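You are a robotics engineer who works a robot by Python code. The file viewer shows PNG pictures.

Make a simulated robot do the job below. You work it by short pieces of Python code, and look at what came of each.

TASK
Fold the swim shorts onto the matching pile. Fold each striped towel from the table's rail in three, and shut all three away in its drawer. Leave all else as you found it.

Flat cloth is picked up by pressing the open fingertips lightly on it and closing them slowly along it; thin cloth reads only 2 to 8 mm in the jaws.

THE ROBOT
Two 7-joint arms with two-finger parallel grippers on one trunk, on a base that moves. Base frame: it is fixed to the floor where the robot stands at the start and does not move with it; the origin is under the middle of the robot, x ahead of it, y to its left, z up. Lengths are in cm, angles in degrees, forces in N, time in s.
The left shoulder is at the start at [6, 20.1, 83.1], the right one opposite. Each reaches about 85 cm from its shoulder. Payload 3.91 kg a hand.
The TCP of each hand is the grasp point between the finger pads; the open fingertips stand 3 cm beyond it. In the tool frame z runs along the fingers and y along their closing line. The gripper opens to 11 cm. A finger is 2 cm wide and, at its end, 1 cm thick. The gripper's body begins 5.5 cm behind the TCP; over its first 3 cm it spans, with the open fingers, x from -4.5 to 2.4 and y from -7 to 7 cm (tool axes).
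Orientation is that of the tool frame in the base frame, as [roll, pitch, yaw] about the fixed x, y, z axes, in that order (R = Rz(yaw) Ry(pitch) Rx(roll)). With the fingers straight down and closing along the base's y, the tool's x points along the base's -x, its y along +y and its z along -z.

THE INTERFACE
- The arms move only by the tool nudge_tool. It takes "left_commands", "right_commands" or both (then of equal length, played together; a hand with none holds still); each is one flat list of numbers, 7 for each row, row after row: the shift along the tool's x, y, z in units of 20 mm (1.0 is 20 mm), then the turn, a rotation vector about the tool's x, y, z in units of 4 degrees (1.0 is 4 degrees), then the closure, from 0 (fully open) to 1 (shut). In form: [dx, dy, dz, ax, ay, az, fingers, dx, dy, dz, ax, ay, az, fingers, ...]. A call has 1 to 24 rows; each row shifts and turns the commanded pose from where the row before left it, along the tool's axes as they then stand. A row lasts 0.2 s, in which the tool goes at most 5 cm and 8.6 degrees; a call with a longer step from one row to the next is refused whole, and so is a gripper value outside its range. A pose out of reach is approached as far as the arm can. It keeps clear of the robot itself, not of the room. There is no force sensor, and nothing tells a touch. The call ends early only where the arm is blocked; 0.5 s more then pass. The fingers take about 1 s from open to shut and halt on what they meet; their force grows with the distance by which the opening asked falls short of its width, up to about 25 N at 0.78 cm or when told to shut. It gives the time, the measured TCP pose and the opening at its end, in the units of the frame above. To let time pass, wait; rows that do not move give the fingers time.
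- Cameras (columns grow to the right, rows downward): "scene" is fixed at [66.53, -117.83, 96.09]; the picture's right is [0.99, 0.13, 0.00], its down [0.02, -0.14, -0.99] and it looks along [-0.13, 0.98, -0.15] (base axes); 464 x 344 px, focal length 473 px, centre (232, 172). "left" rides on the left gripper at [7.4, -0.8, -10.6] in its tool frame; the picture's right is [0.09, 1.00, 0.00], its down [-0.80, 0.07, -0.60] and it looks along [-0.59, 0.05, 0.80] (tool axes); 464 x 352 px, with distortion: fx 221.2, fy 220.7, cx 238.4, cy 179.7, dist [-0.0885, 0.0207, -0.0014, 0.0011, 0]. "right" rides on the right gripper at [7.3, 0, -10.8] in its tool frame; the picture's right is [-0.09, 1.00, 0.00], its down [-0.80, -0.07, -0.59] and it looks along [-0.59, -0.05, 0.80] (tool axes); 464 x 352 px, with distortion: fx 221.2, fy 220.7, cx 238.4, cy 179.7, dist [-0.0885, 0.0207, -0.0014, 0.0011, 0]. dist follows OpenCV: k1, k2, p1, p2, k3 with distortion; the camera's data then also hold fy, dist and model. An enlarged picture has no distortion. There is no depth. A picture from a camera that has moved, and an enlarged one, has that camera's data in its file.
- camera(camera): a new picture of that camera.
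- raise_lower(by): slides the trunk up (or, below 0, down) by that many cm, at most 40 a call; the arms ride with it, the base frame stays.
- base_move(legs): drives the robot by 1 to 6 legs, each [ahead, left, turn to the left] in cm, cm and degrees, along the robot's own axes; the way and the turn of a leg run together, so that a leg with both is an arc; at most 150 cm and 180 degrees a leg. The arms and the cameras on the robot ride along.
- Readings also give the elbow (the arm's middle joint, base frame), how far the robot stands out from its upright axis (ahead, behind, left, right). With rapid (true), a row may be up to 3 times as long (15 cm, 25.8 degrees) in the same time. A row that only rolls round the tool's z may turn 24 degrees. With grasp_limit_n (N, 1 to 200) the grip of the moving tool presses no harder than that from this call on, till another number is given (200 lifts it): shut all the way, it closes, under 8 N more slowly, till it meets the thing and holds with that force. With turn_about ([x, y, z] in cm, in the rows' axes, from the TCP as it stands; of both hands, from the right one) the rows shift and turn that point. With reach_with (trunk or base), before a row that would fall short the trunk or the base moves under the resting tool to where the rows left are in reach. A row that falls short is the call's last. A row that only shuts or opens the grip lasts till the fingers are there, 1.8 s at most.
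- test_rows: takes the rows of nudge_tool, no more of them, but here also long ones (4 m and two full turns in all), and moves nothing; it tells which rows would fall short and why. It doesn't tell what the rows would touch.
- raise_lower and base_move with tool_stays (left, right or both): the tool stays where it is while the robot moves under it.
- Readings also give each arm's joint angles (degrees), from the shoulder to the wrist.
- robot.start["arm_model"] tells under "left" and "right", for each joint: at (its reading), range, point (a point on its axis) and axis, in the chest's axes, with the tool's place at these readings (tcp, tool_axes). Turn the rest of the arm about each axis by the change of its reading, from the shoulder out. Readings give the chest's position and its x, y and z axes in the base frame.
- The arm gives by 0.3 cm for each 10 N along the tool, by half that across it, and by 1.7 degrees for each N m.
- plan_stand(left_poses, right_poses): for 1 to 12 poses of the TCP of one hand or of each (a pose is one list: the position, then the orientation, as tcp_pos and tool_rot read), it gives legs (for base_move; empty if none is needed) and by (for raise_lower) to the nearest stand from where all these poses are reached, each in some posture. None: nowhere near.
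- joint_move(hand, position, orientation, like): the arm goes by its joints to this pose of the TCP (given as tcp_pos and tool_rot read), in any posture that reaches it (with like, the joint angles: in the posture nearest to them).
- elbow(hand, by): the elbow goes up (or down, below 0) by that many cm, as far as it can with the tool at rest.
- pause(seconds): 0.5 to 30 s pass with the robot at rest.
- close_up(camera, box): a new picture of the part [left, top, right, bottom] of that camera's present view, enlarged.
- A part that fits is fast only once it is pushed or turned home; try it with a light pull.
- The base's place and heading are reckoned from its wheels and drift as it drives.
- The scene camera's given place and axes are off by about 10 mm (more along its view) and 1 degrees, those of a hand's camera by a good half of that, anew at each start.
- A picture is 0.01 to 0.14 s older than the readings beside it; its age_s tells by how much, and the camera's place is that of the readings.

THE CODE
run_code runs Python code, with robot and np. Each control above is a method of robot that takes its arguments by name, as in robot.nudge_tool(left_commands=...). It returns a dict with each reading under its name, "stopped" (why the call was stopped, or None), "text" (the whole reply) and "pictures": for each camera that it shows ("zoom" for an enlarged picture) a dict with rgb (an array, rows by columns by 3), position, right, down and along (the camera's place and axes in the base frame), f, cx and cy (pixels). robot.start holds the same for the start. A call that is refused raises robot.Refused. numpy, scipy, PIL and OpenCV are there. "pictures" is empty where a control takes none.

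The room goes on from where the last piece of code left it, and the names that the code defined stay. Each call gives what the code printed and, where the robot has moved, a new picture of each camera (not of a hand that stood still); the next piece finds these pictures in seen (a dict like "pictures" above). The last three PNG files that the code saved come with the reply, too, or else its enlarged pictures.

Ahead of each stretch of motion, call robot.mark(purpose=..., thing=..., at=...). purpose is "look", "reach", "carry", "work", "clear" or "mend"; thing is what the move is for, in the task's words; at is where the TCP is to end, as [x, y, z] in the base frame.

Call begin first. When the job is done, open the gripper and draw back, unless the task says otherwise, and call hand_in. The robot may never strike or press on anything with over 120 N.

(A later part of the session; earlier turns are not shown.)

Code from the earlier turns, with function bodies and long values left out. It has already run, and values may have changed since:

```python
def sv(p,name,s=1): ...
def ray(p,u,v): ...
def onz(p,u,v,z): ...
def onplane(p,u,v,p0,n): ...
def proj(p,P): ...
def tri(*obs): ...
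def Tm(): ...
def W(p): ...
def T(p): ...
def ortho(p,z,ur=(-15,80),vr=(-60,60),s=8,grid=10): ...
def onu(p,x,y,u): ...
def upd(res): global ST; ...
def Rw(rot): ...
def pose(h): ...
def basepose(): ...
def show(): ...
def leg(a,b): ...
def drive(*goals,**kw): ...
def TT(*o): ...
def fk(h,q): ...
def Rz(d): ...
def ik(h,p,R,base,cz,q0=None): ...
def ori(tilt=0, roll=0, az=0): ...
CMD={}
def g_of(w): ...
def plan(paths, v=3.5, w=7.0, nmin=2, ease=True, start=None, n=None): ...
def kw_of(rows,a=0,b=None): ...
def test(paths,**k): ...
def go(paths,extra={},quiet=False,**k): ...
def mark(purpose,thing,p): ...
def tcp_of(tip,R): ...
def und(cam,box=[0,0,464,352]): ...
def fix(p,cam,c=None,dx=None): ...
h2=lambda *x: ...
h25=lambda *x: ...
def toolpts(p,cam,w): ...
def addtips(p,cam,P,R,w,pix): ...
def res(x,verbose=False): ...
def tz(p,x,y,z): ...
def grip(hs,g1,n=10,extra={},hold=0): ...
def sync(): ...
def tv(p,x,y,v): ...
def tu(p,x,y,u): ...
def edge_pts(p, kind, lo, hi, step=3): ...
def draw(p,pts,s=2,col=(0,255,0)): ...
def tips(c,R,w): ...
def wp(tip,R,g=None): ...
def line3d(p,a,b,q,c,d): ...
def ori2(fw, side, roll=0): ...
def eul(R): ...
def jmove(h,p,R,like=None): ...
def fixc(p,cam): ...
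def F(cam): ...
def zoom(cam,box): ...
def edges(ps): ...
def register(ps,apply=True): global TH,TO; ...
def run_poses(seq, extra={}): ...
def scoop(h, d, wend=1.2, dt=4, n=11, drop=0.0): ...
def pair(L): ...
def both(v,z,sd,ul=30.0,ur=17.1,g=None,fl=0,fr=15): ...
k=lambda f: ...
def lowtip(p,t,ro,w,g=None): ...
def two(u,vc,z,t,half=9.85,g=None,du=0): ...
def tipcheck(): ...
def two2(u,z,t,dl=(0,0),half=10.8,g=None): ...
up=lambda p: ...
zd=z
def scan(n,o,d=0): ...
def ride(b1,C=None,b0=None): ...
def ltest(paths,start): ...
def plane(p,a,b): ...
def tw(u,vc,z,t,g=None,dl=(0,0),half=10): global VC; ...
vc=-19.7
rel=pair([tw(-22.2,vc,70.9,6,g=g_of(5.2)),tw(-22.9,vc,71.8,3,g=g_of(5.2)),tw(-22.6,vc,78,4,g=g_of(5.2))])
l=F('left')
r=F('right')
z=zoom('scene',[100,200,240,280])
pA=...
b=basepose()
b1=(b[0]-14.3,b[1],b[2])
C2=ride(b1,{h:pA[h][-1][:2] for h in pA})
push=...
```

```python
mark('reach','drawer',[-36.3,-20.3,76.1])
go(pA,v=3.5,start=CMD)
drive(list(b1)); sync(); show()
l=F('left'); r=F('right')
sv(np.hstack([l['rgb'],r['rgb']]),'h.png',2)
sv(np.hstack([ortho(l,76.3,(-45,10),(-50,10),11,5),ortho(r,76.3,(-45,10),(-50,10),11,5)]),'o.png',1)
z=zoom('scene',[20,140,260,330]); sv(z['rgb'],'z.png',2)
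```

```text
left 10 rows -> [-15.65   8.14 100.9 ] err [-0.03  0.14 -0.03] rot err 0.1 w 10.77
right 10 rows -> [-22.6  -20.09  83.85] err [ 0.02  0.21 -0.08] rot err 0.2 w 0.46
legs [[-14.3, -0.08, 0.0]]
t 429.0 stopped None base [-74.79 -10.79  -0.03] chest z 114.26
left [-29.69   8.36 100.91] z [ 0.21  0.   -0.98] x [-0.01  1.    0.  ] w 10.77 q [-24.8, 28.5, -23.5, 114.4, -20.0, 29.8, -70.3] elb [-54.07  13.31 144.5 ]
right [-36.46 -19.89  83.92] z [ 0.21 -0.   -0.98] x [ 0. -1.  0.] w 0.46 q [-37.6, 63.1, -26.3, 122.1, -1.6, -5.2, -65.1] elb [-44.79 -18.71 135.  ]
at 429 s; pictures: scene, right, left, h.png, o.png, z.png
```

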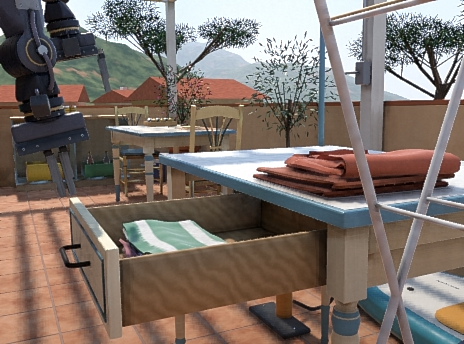

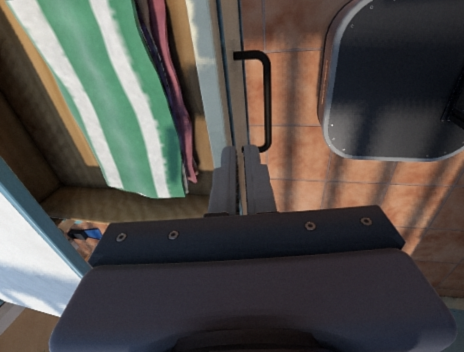

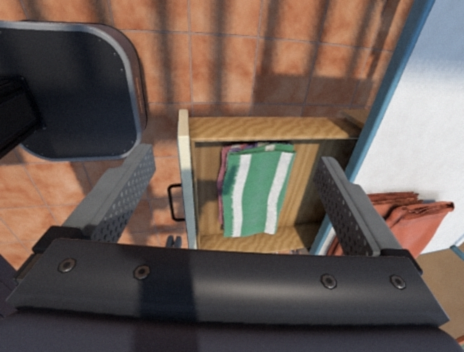

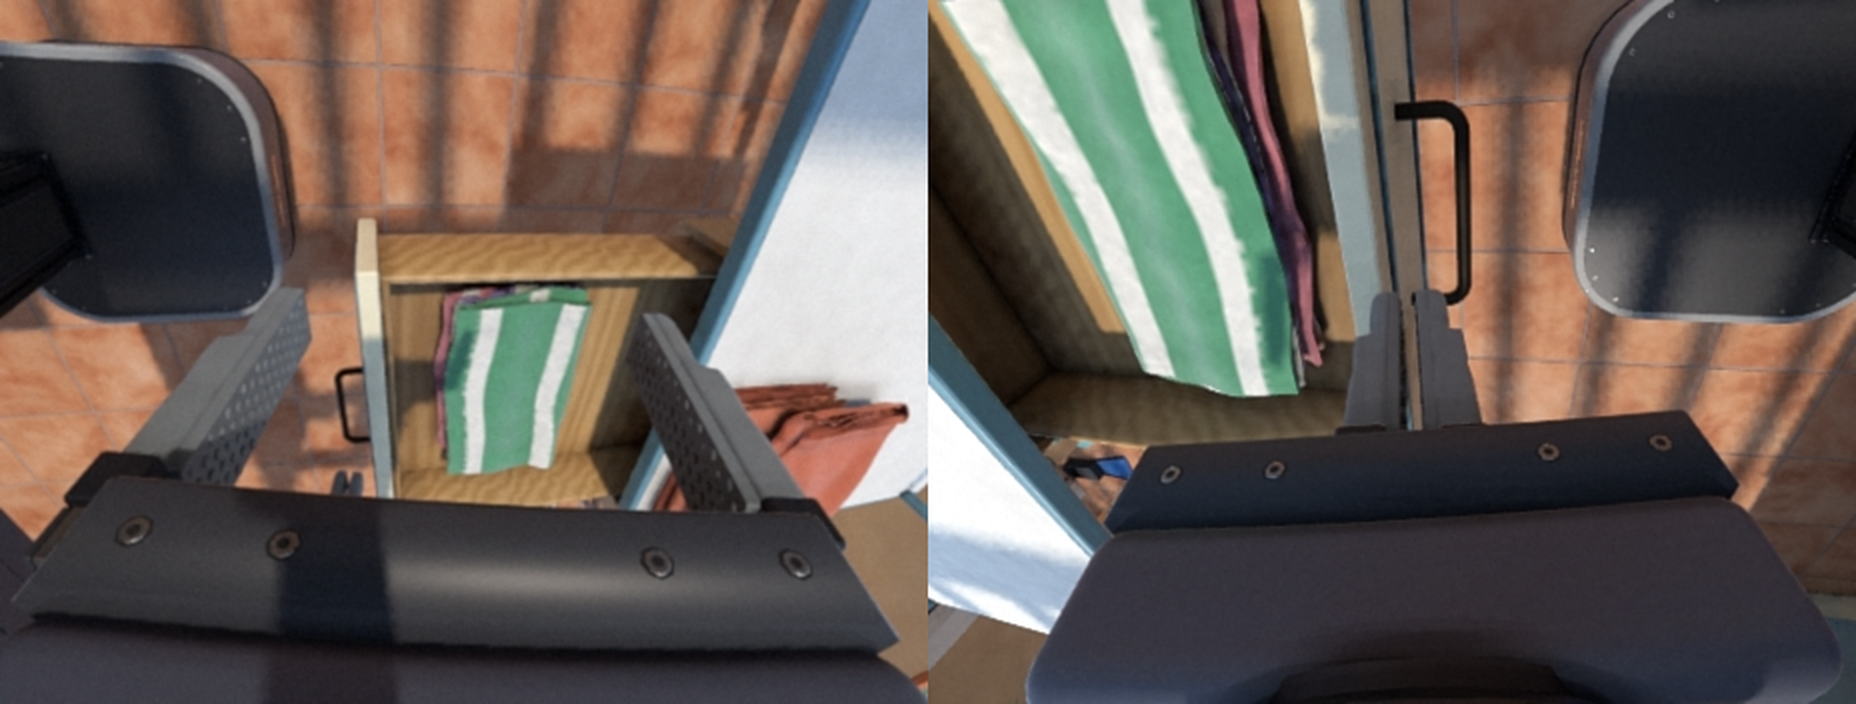

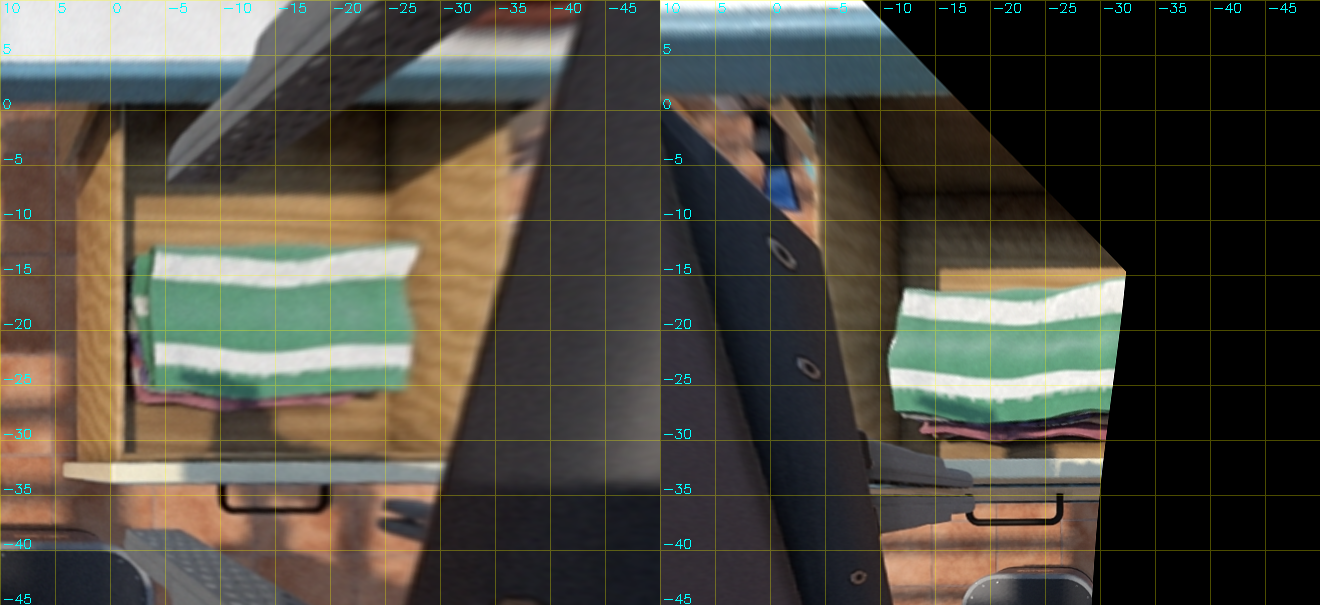

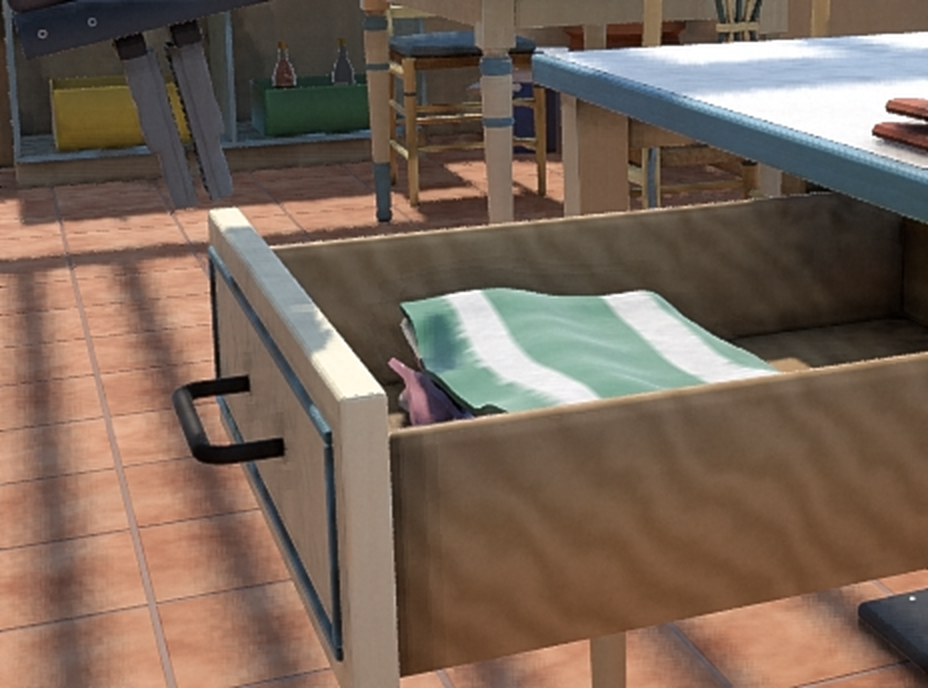

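```python
push={'right':[wp([-36.1,-20.1,77],ori(13,90)),wp([-35.8,-20.1,73.2],ori(14,90)),wp([-33,-20.1,72.7],ori(17,90)),wp([-19,-20.1,72.7],ori(33,90)),wp([-6,-20.1,72.7],ori(49,90)),wp([-1.6,-20.1,72.7],ori(53,90))]}
mark('work','drawer',[-2.6,-20.1,74.5])
go(push,v=[2.6,2.2,1.4,2.3,2.3,1.5],start=CMD)
r=F('right'); l=F('left'); sv(np.hstack([l['rgb'],r['rgb']]),'h.png',2)
z=zoom('scene',[205,175,345,295]); sv(z['rgb'],'z.png',2)
print(tv(z,738/2,500/2,-40.3),tv(zd,738/2,500/2,-40.3))
```

```text
right 21 rows -> [ -3.94 -20.01  74.42] err [ 0.06  0.09 -0.09] rot err 0.2 w 0.3
[  1.54 -40.3   69.26] [  1.54 -40.3   69.26]
at 434 s; pictures: scene, right, h.png, z.png
```

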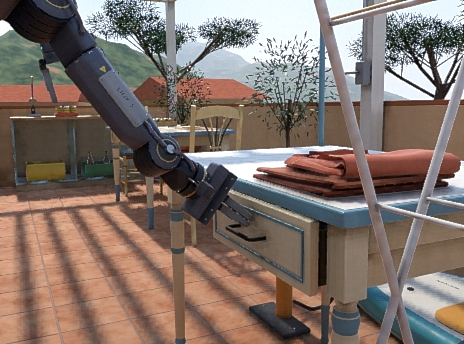

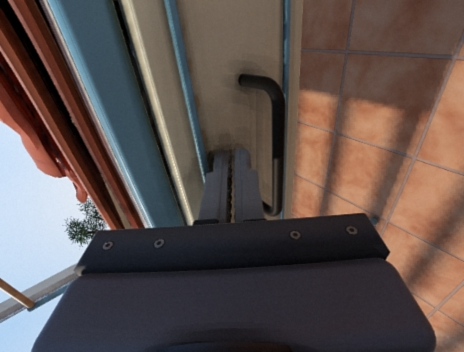

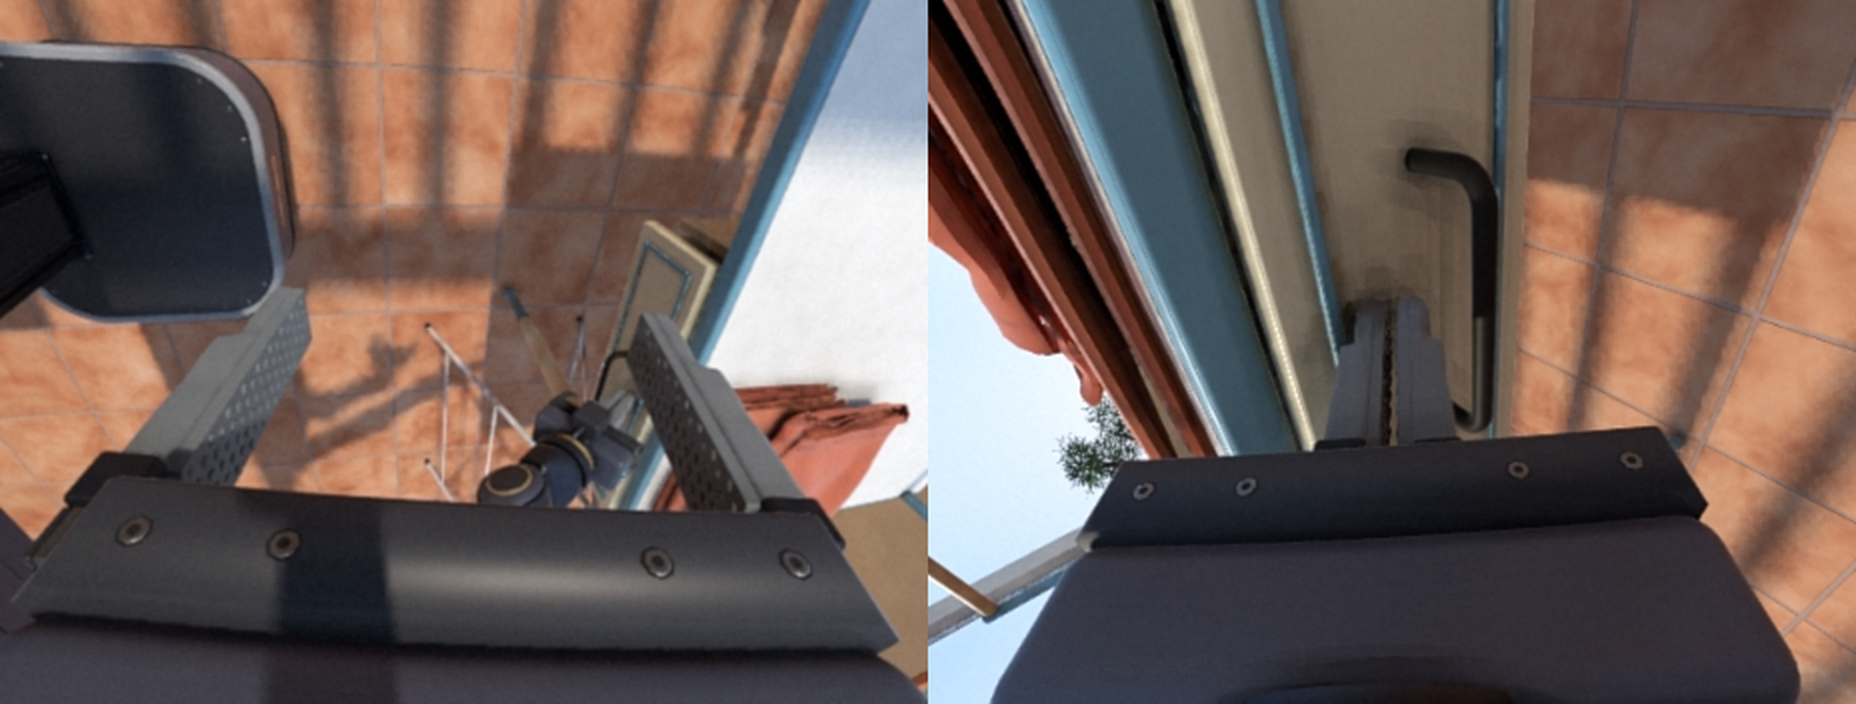

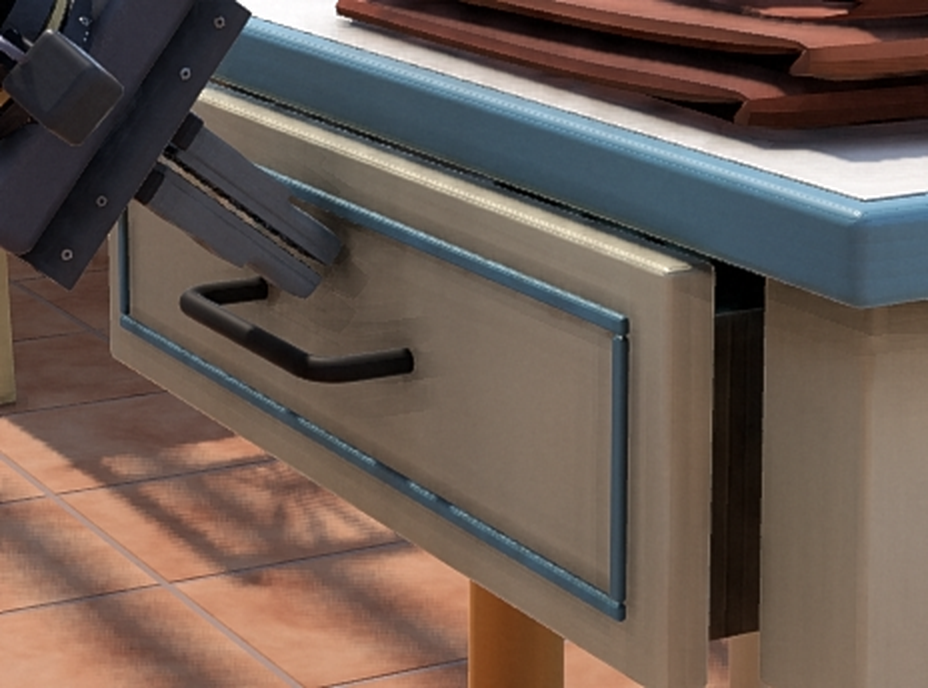

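```python
rem=(tv(zd,743/2,500/2,-40.3)-tv(z,711/2,500/2,-40.3))[0]; print(rem)
mark('work','drawer',[-2.3,-20.1,74.5])
go({'right':[wp([-1.6+rem+0.35,-20.1,72.7],ori(53,90))]},v=0.7,start=CMD)
z=zoom('scene',[205,175,345,295]); sv(np.hstack([zd['rgb'],z['rgb']]),'z.png',2)
```

```text
1.1319327806352646
right 4 rows -> [ -2.84 -20.02  74.47] err [-0.33  0.08 -0.04] rot err 0.3 w 0.24
at 435 s; pictures: scene, right, z.png
```

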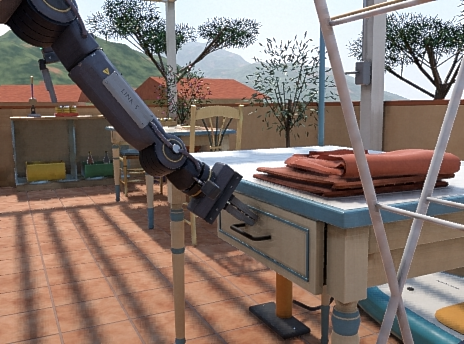

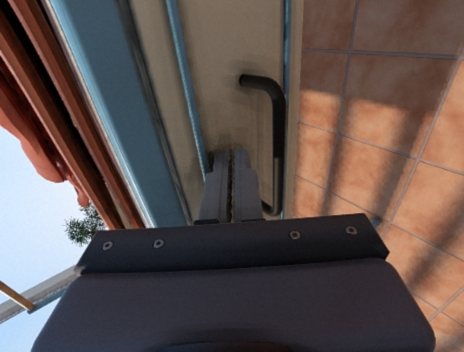

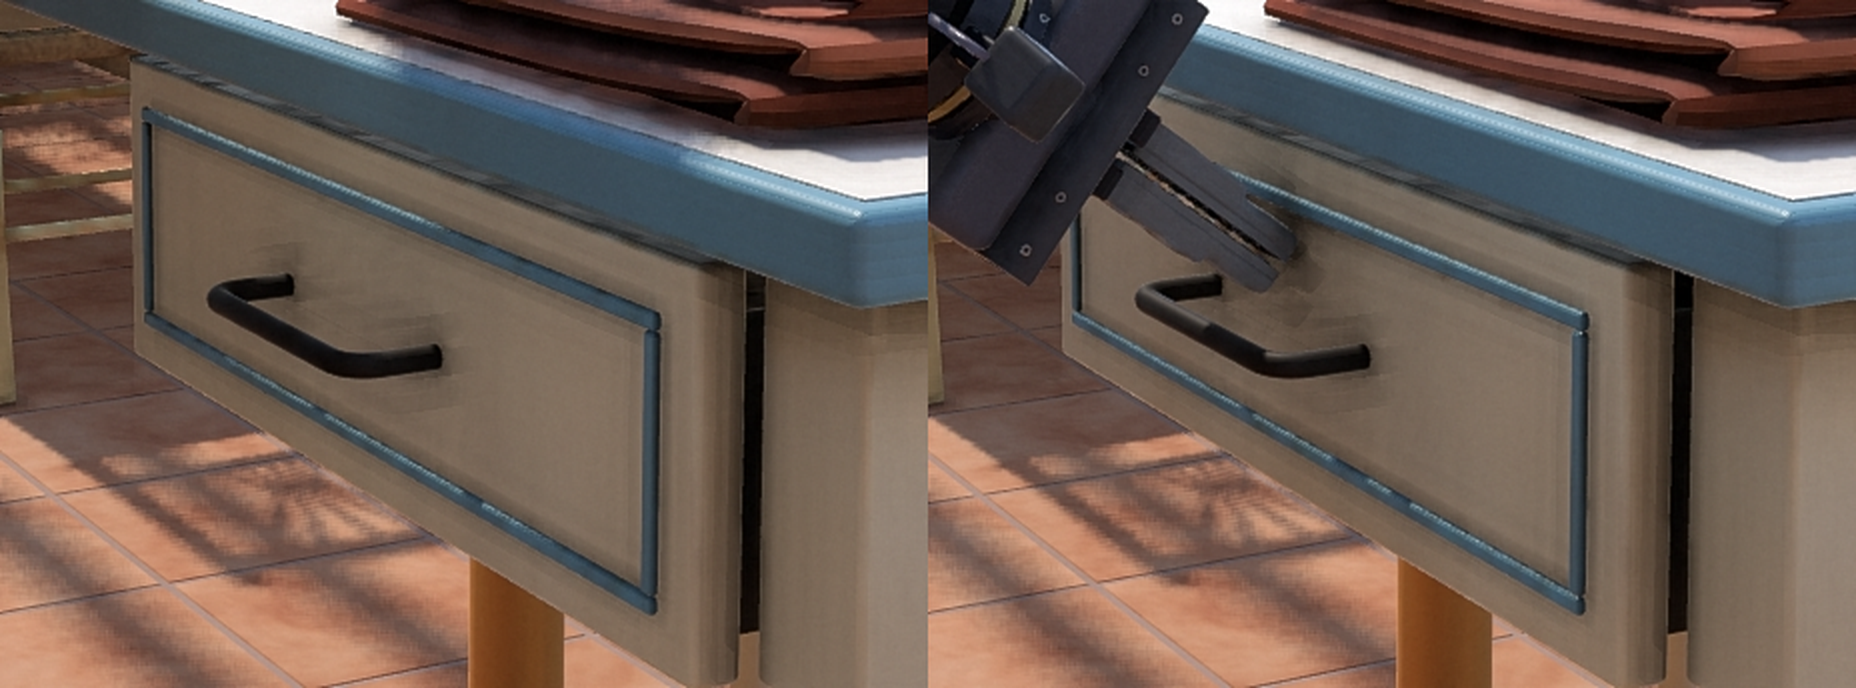

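```python
fin={'right':[wp([-7,-20.5,77],ori(49,90),g_of(0.3)),wp([-16,-23,86],ori(32,90),g_of(6)),wp([-24,-28,98],ori(16,90),0.0)]}
mark('clear','drawer',fin['right'][-1][0])
go(fin,v=3.8,start=CMD)
show()
s=F('scene'); st=robot.start['pictures']['scene']['rgb']
sv(np.hstack([st,s['rgb']]),'s.png',2)
z=zoom('scene',[205,115,464,300]); sv(z['rgb'],'z.png',2)
r=F('right'); l=F('left'); sv(np.hstack([l['rgb'],r['rgb']]),'h.png',2)
```

```text
right 11 rows -> [-24.84 -28.04 100.95] err [-0.01 -0.04  0.07] rot err 0.2 w 10.99
t 437.3 stopped None base [-74.78 -10.8   -0.03] chest z 114.26
left [-29.62   8.32 100.89] z [ 0.21  0.   -0.98] x [-0.01  1.    0.  ] w 10.77 q [-24.8, 28.6, -23.4, 114.4, -19.9, 29.8, -70.4] elb [-54.01  13.39 144.5 ]
right [-24.84 -28.04 100.95] z [ 0.27 -0.   -0.96] x [ 0. -1.  0.] w 10.99 q [-28.9, 34.9, -28.4, 107.3, -12.0, 27.4, -75.9] elb [-51.73 -31.5  143.5 ]
at 437 s; pictures: scene, right, s.png, z.png, h.png
```

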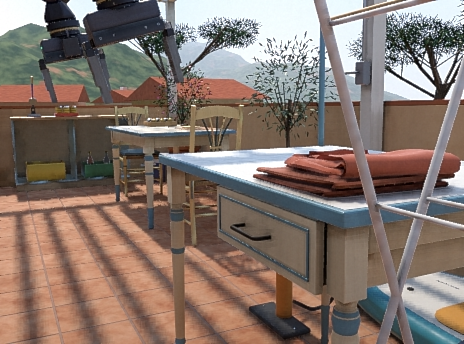

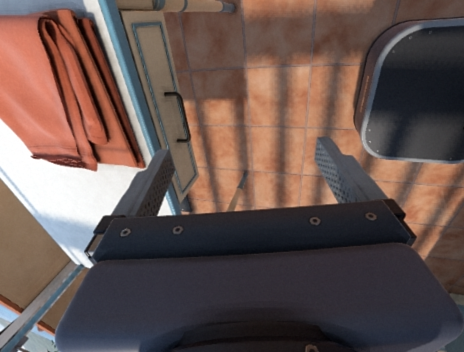

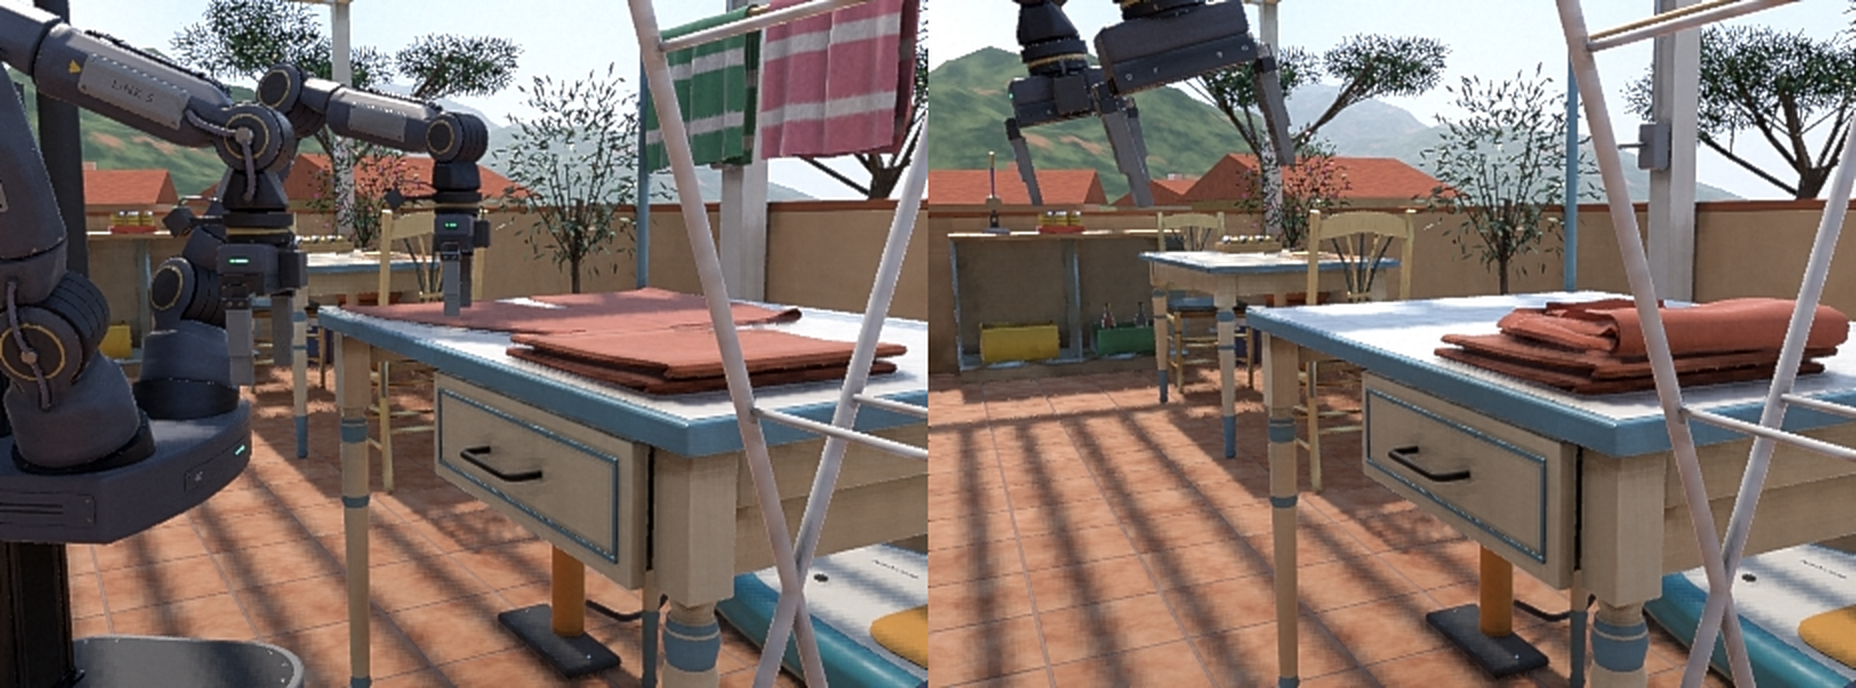

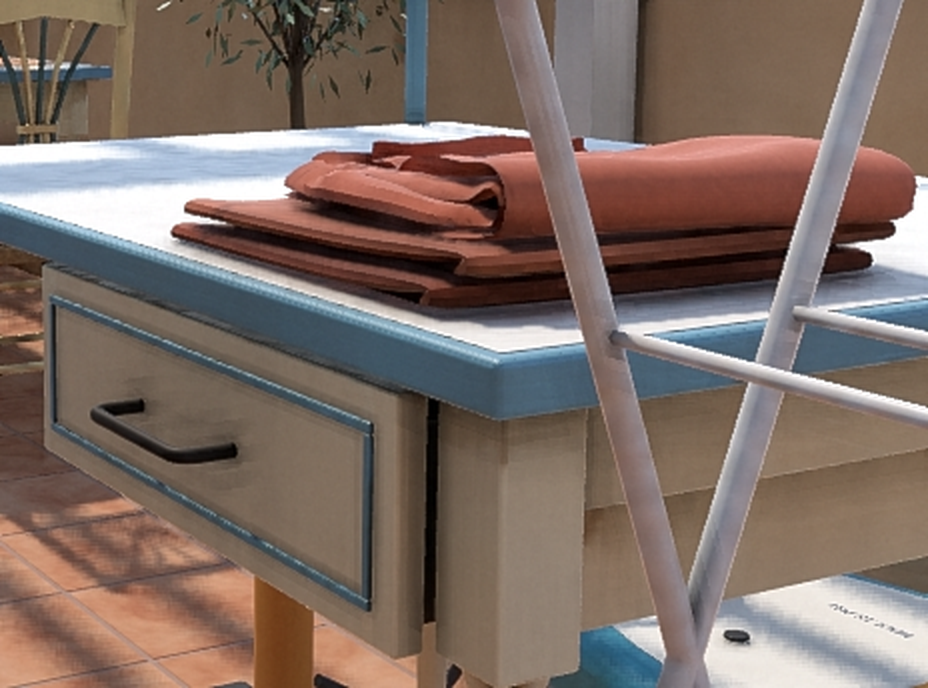

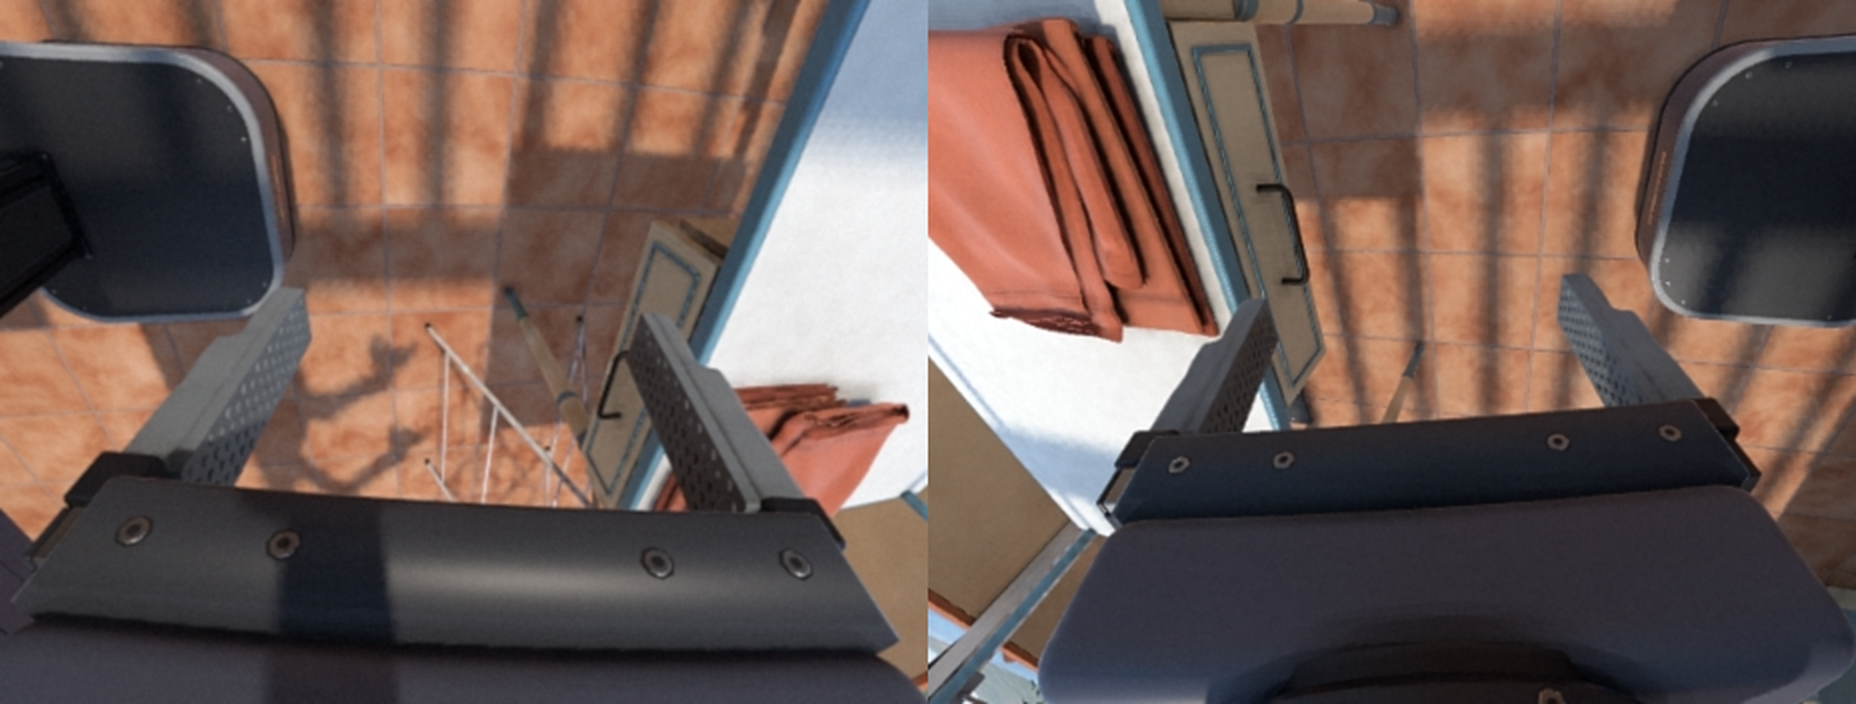

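Request:
hand_in()

```text
Handed in.
```

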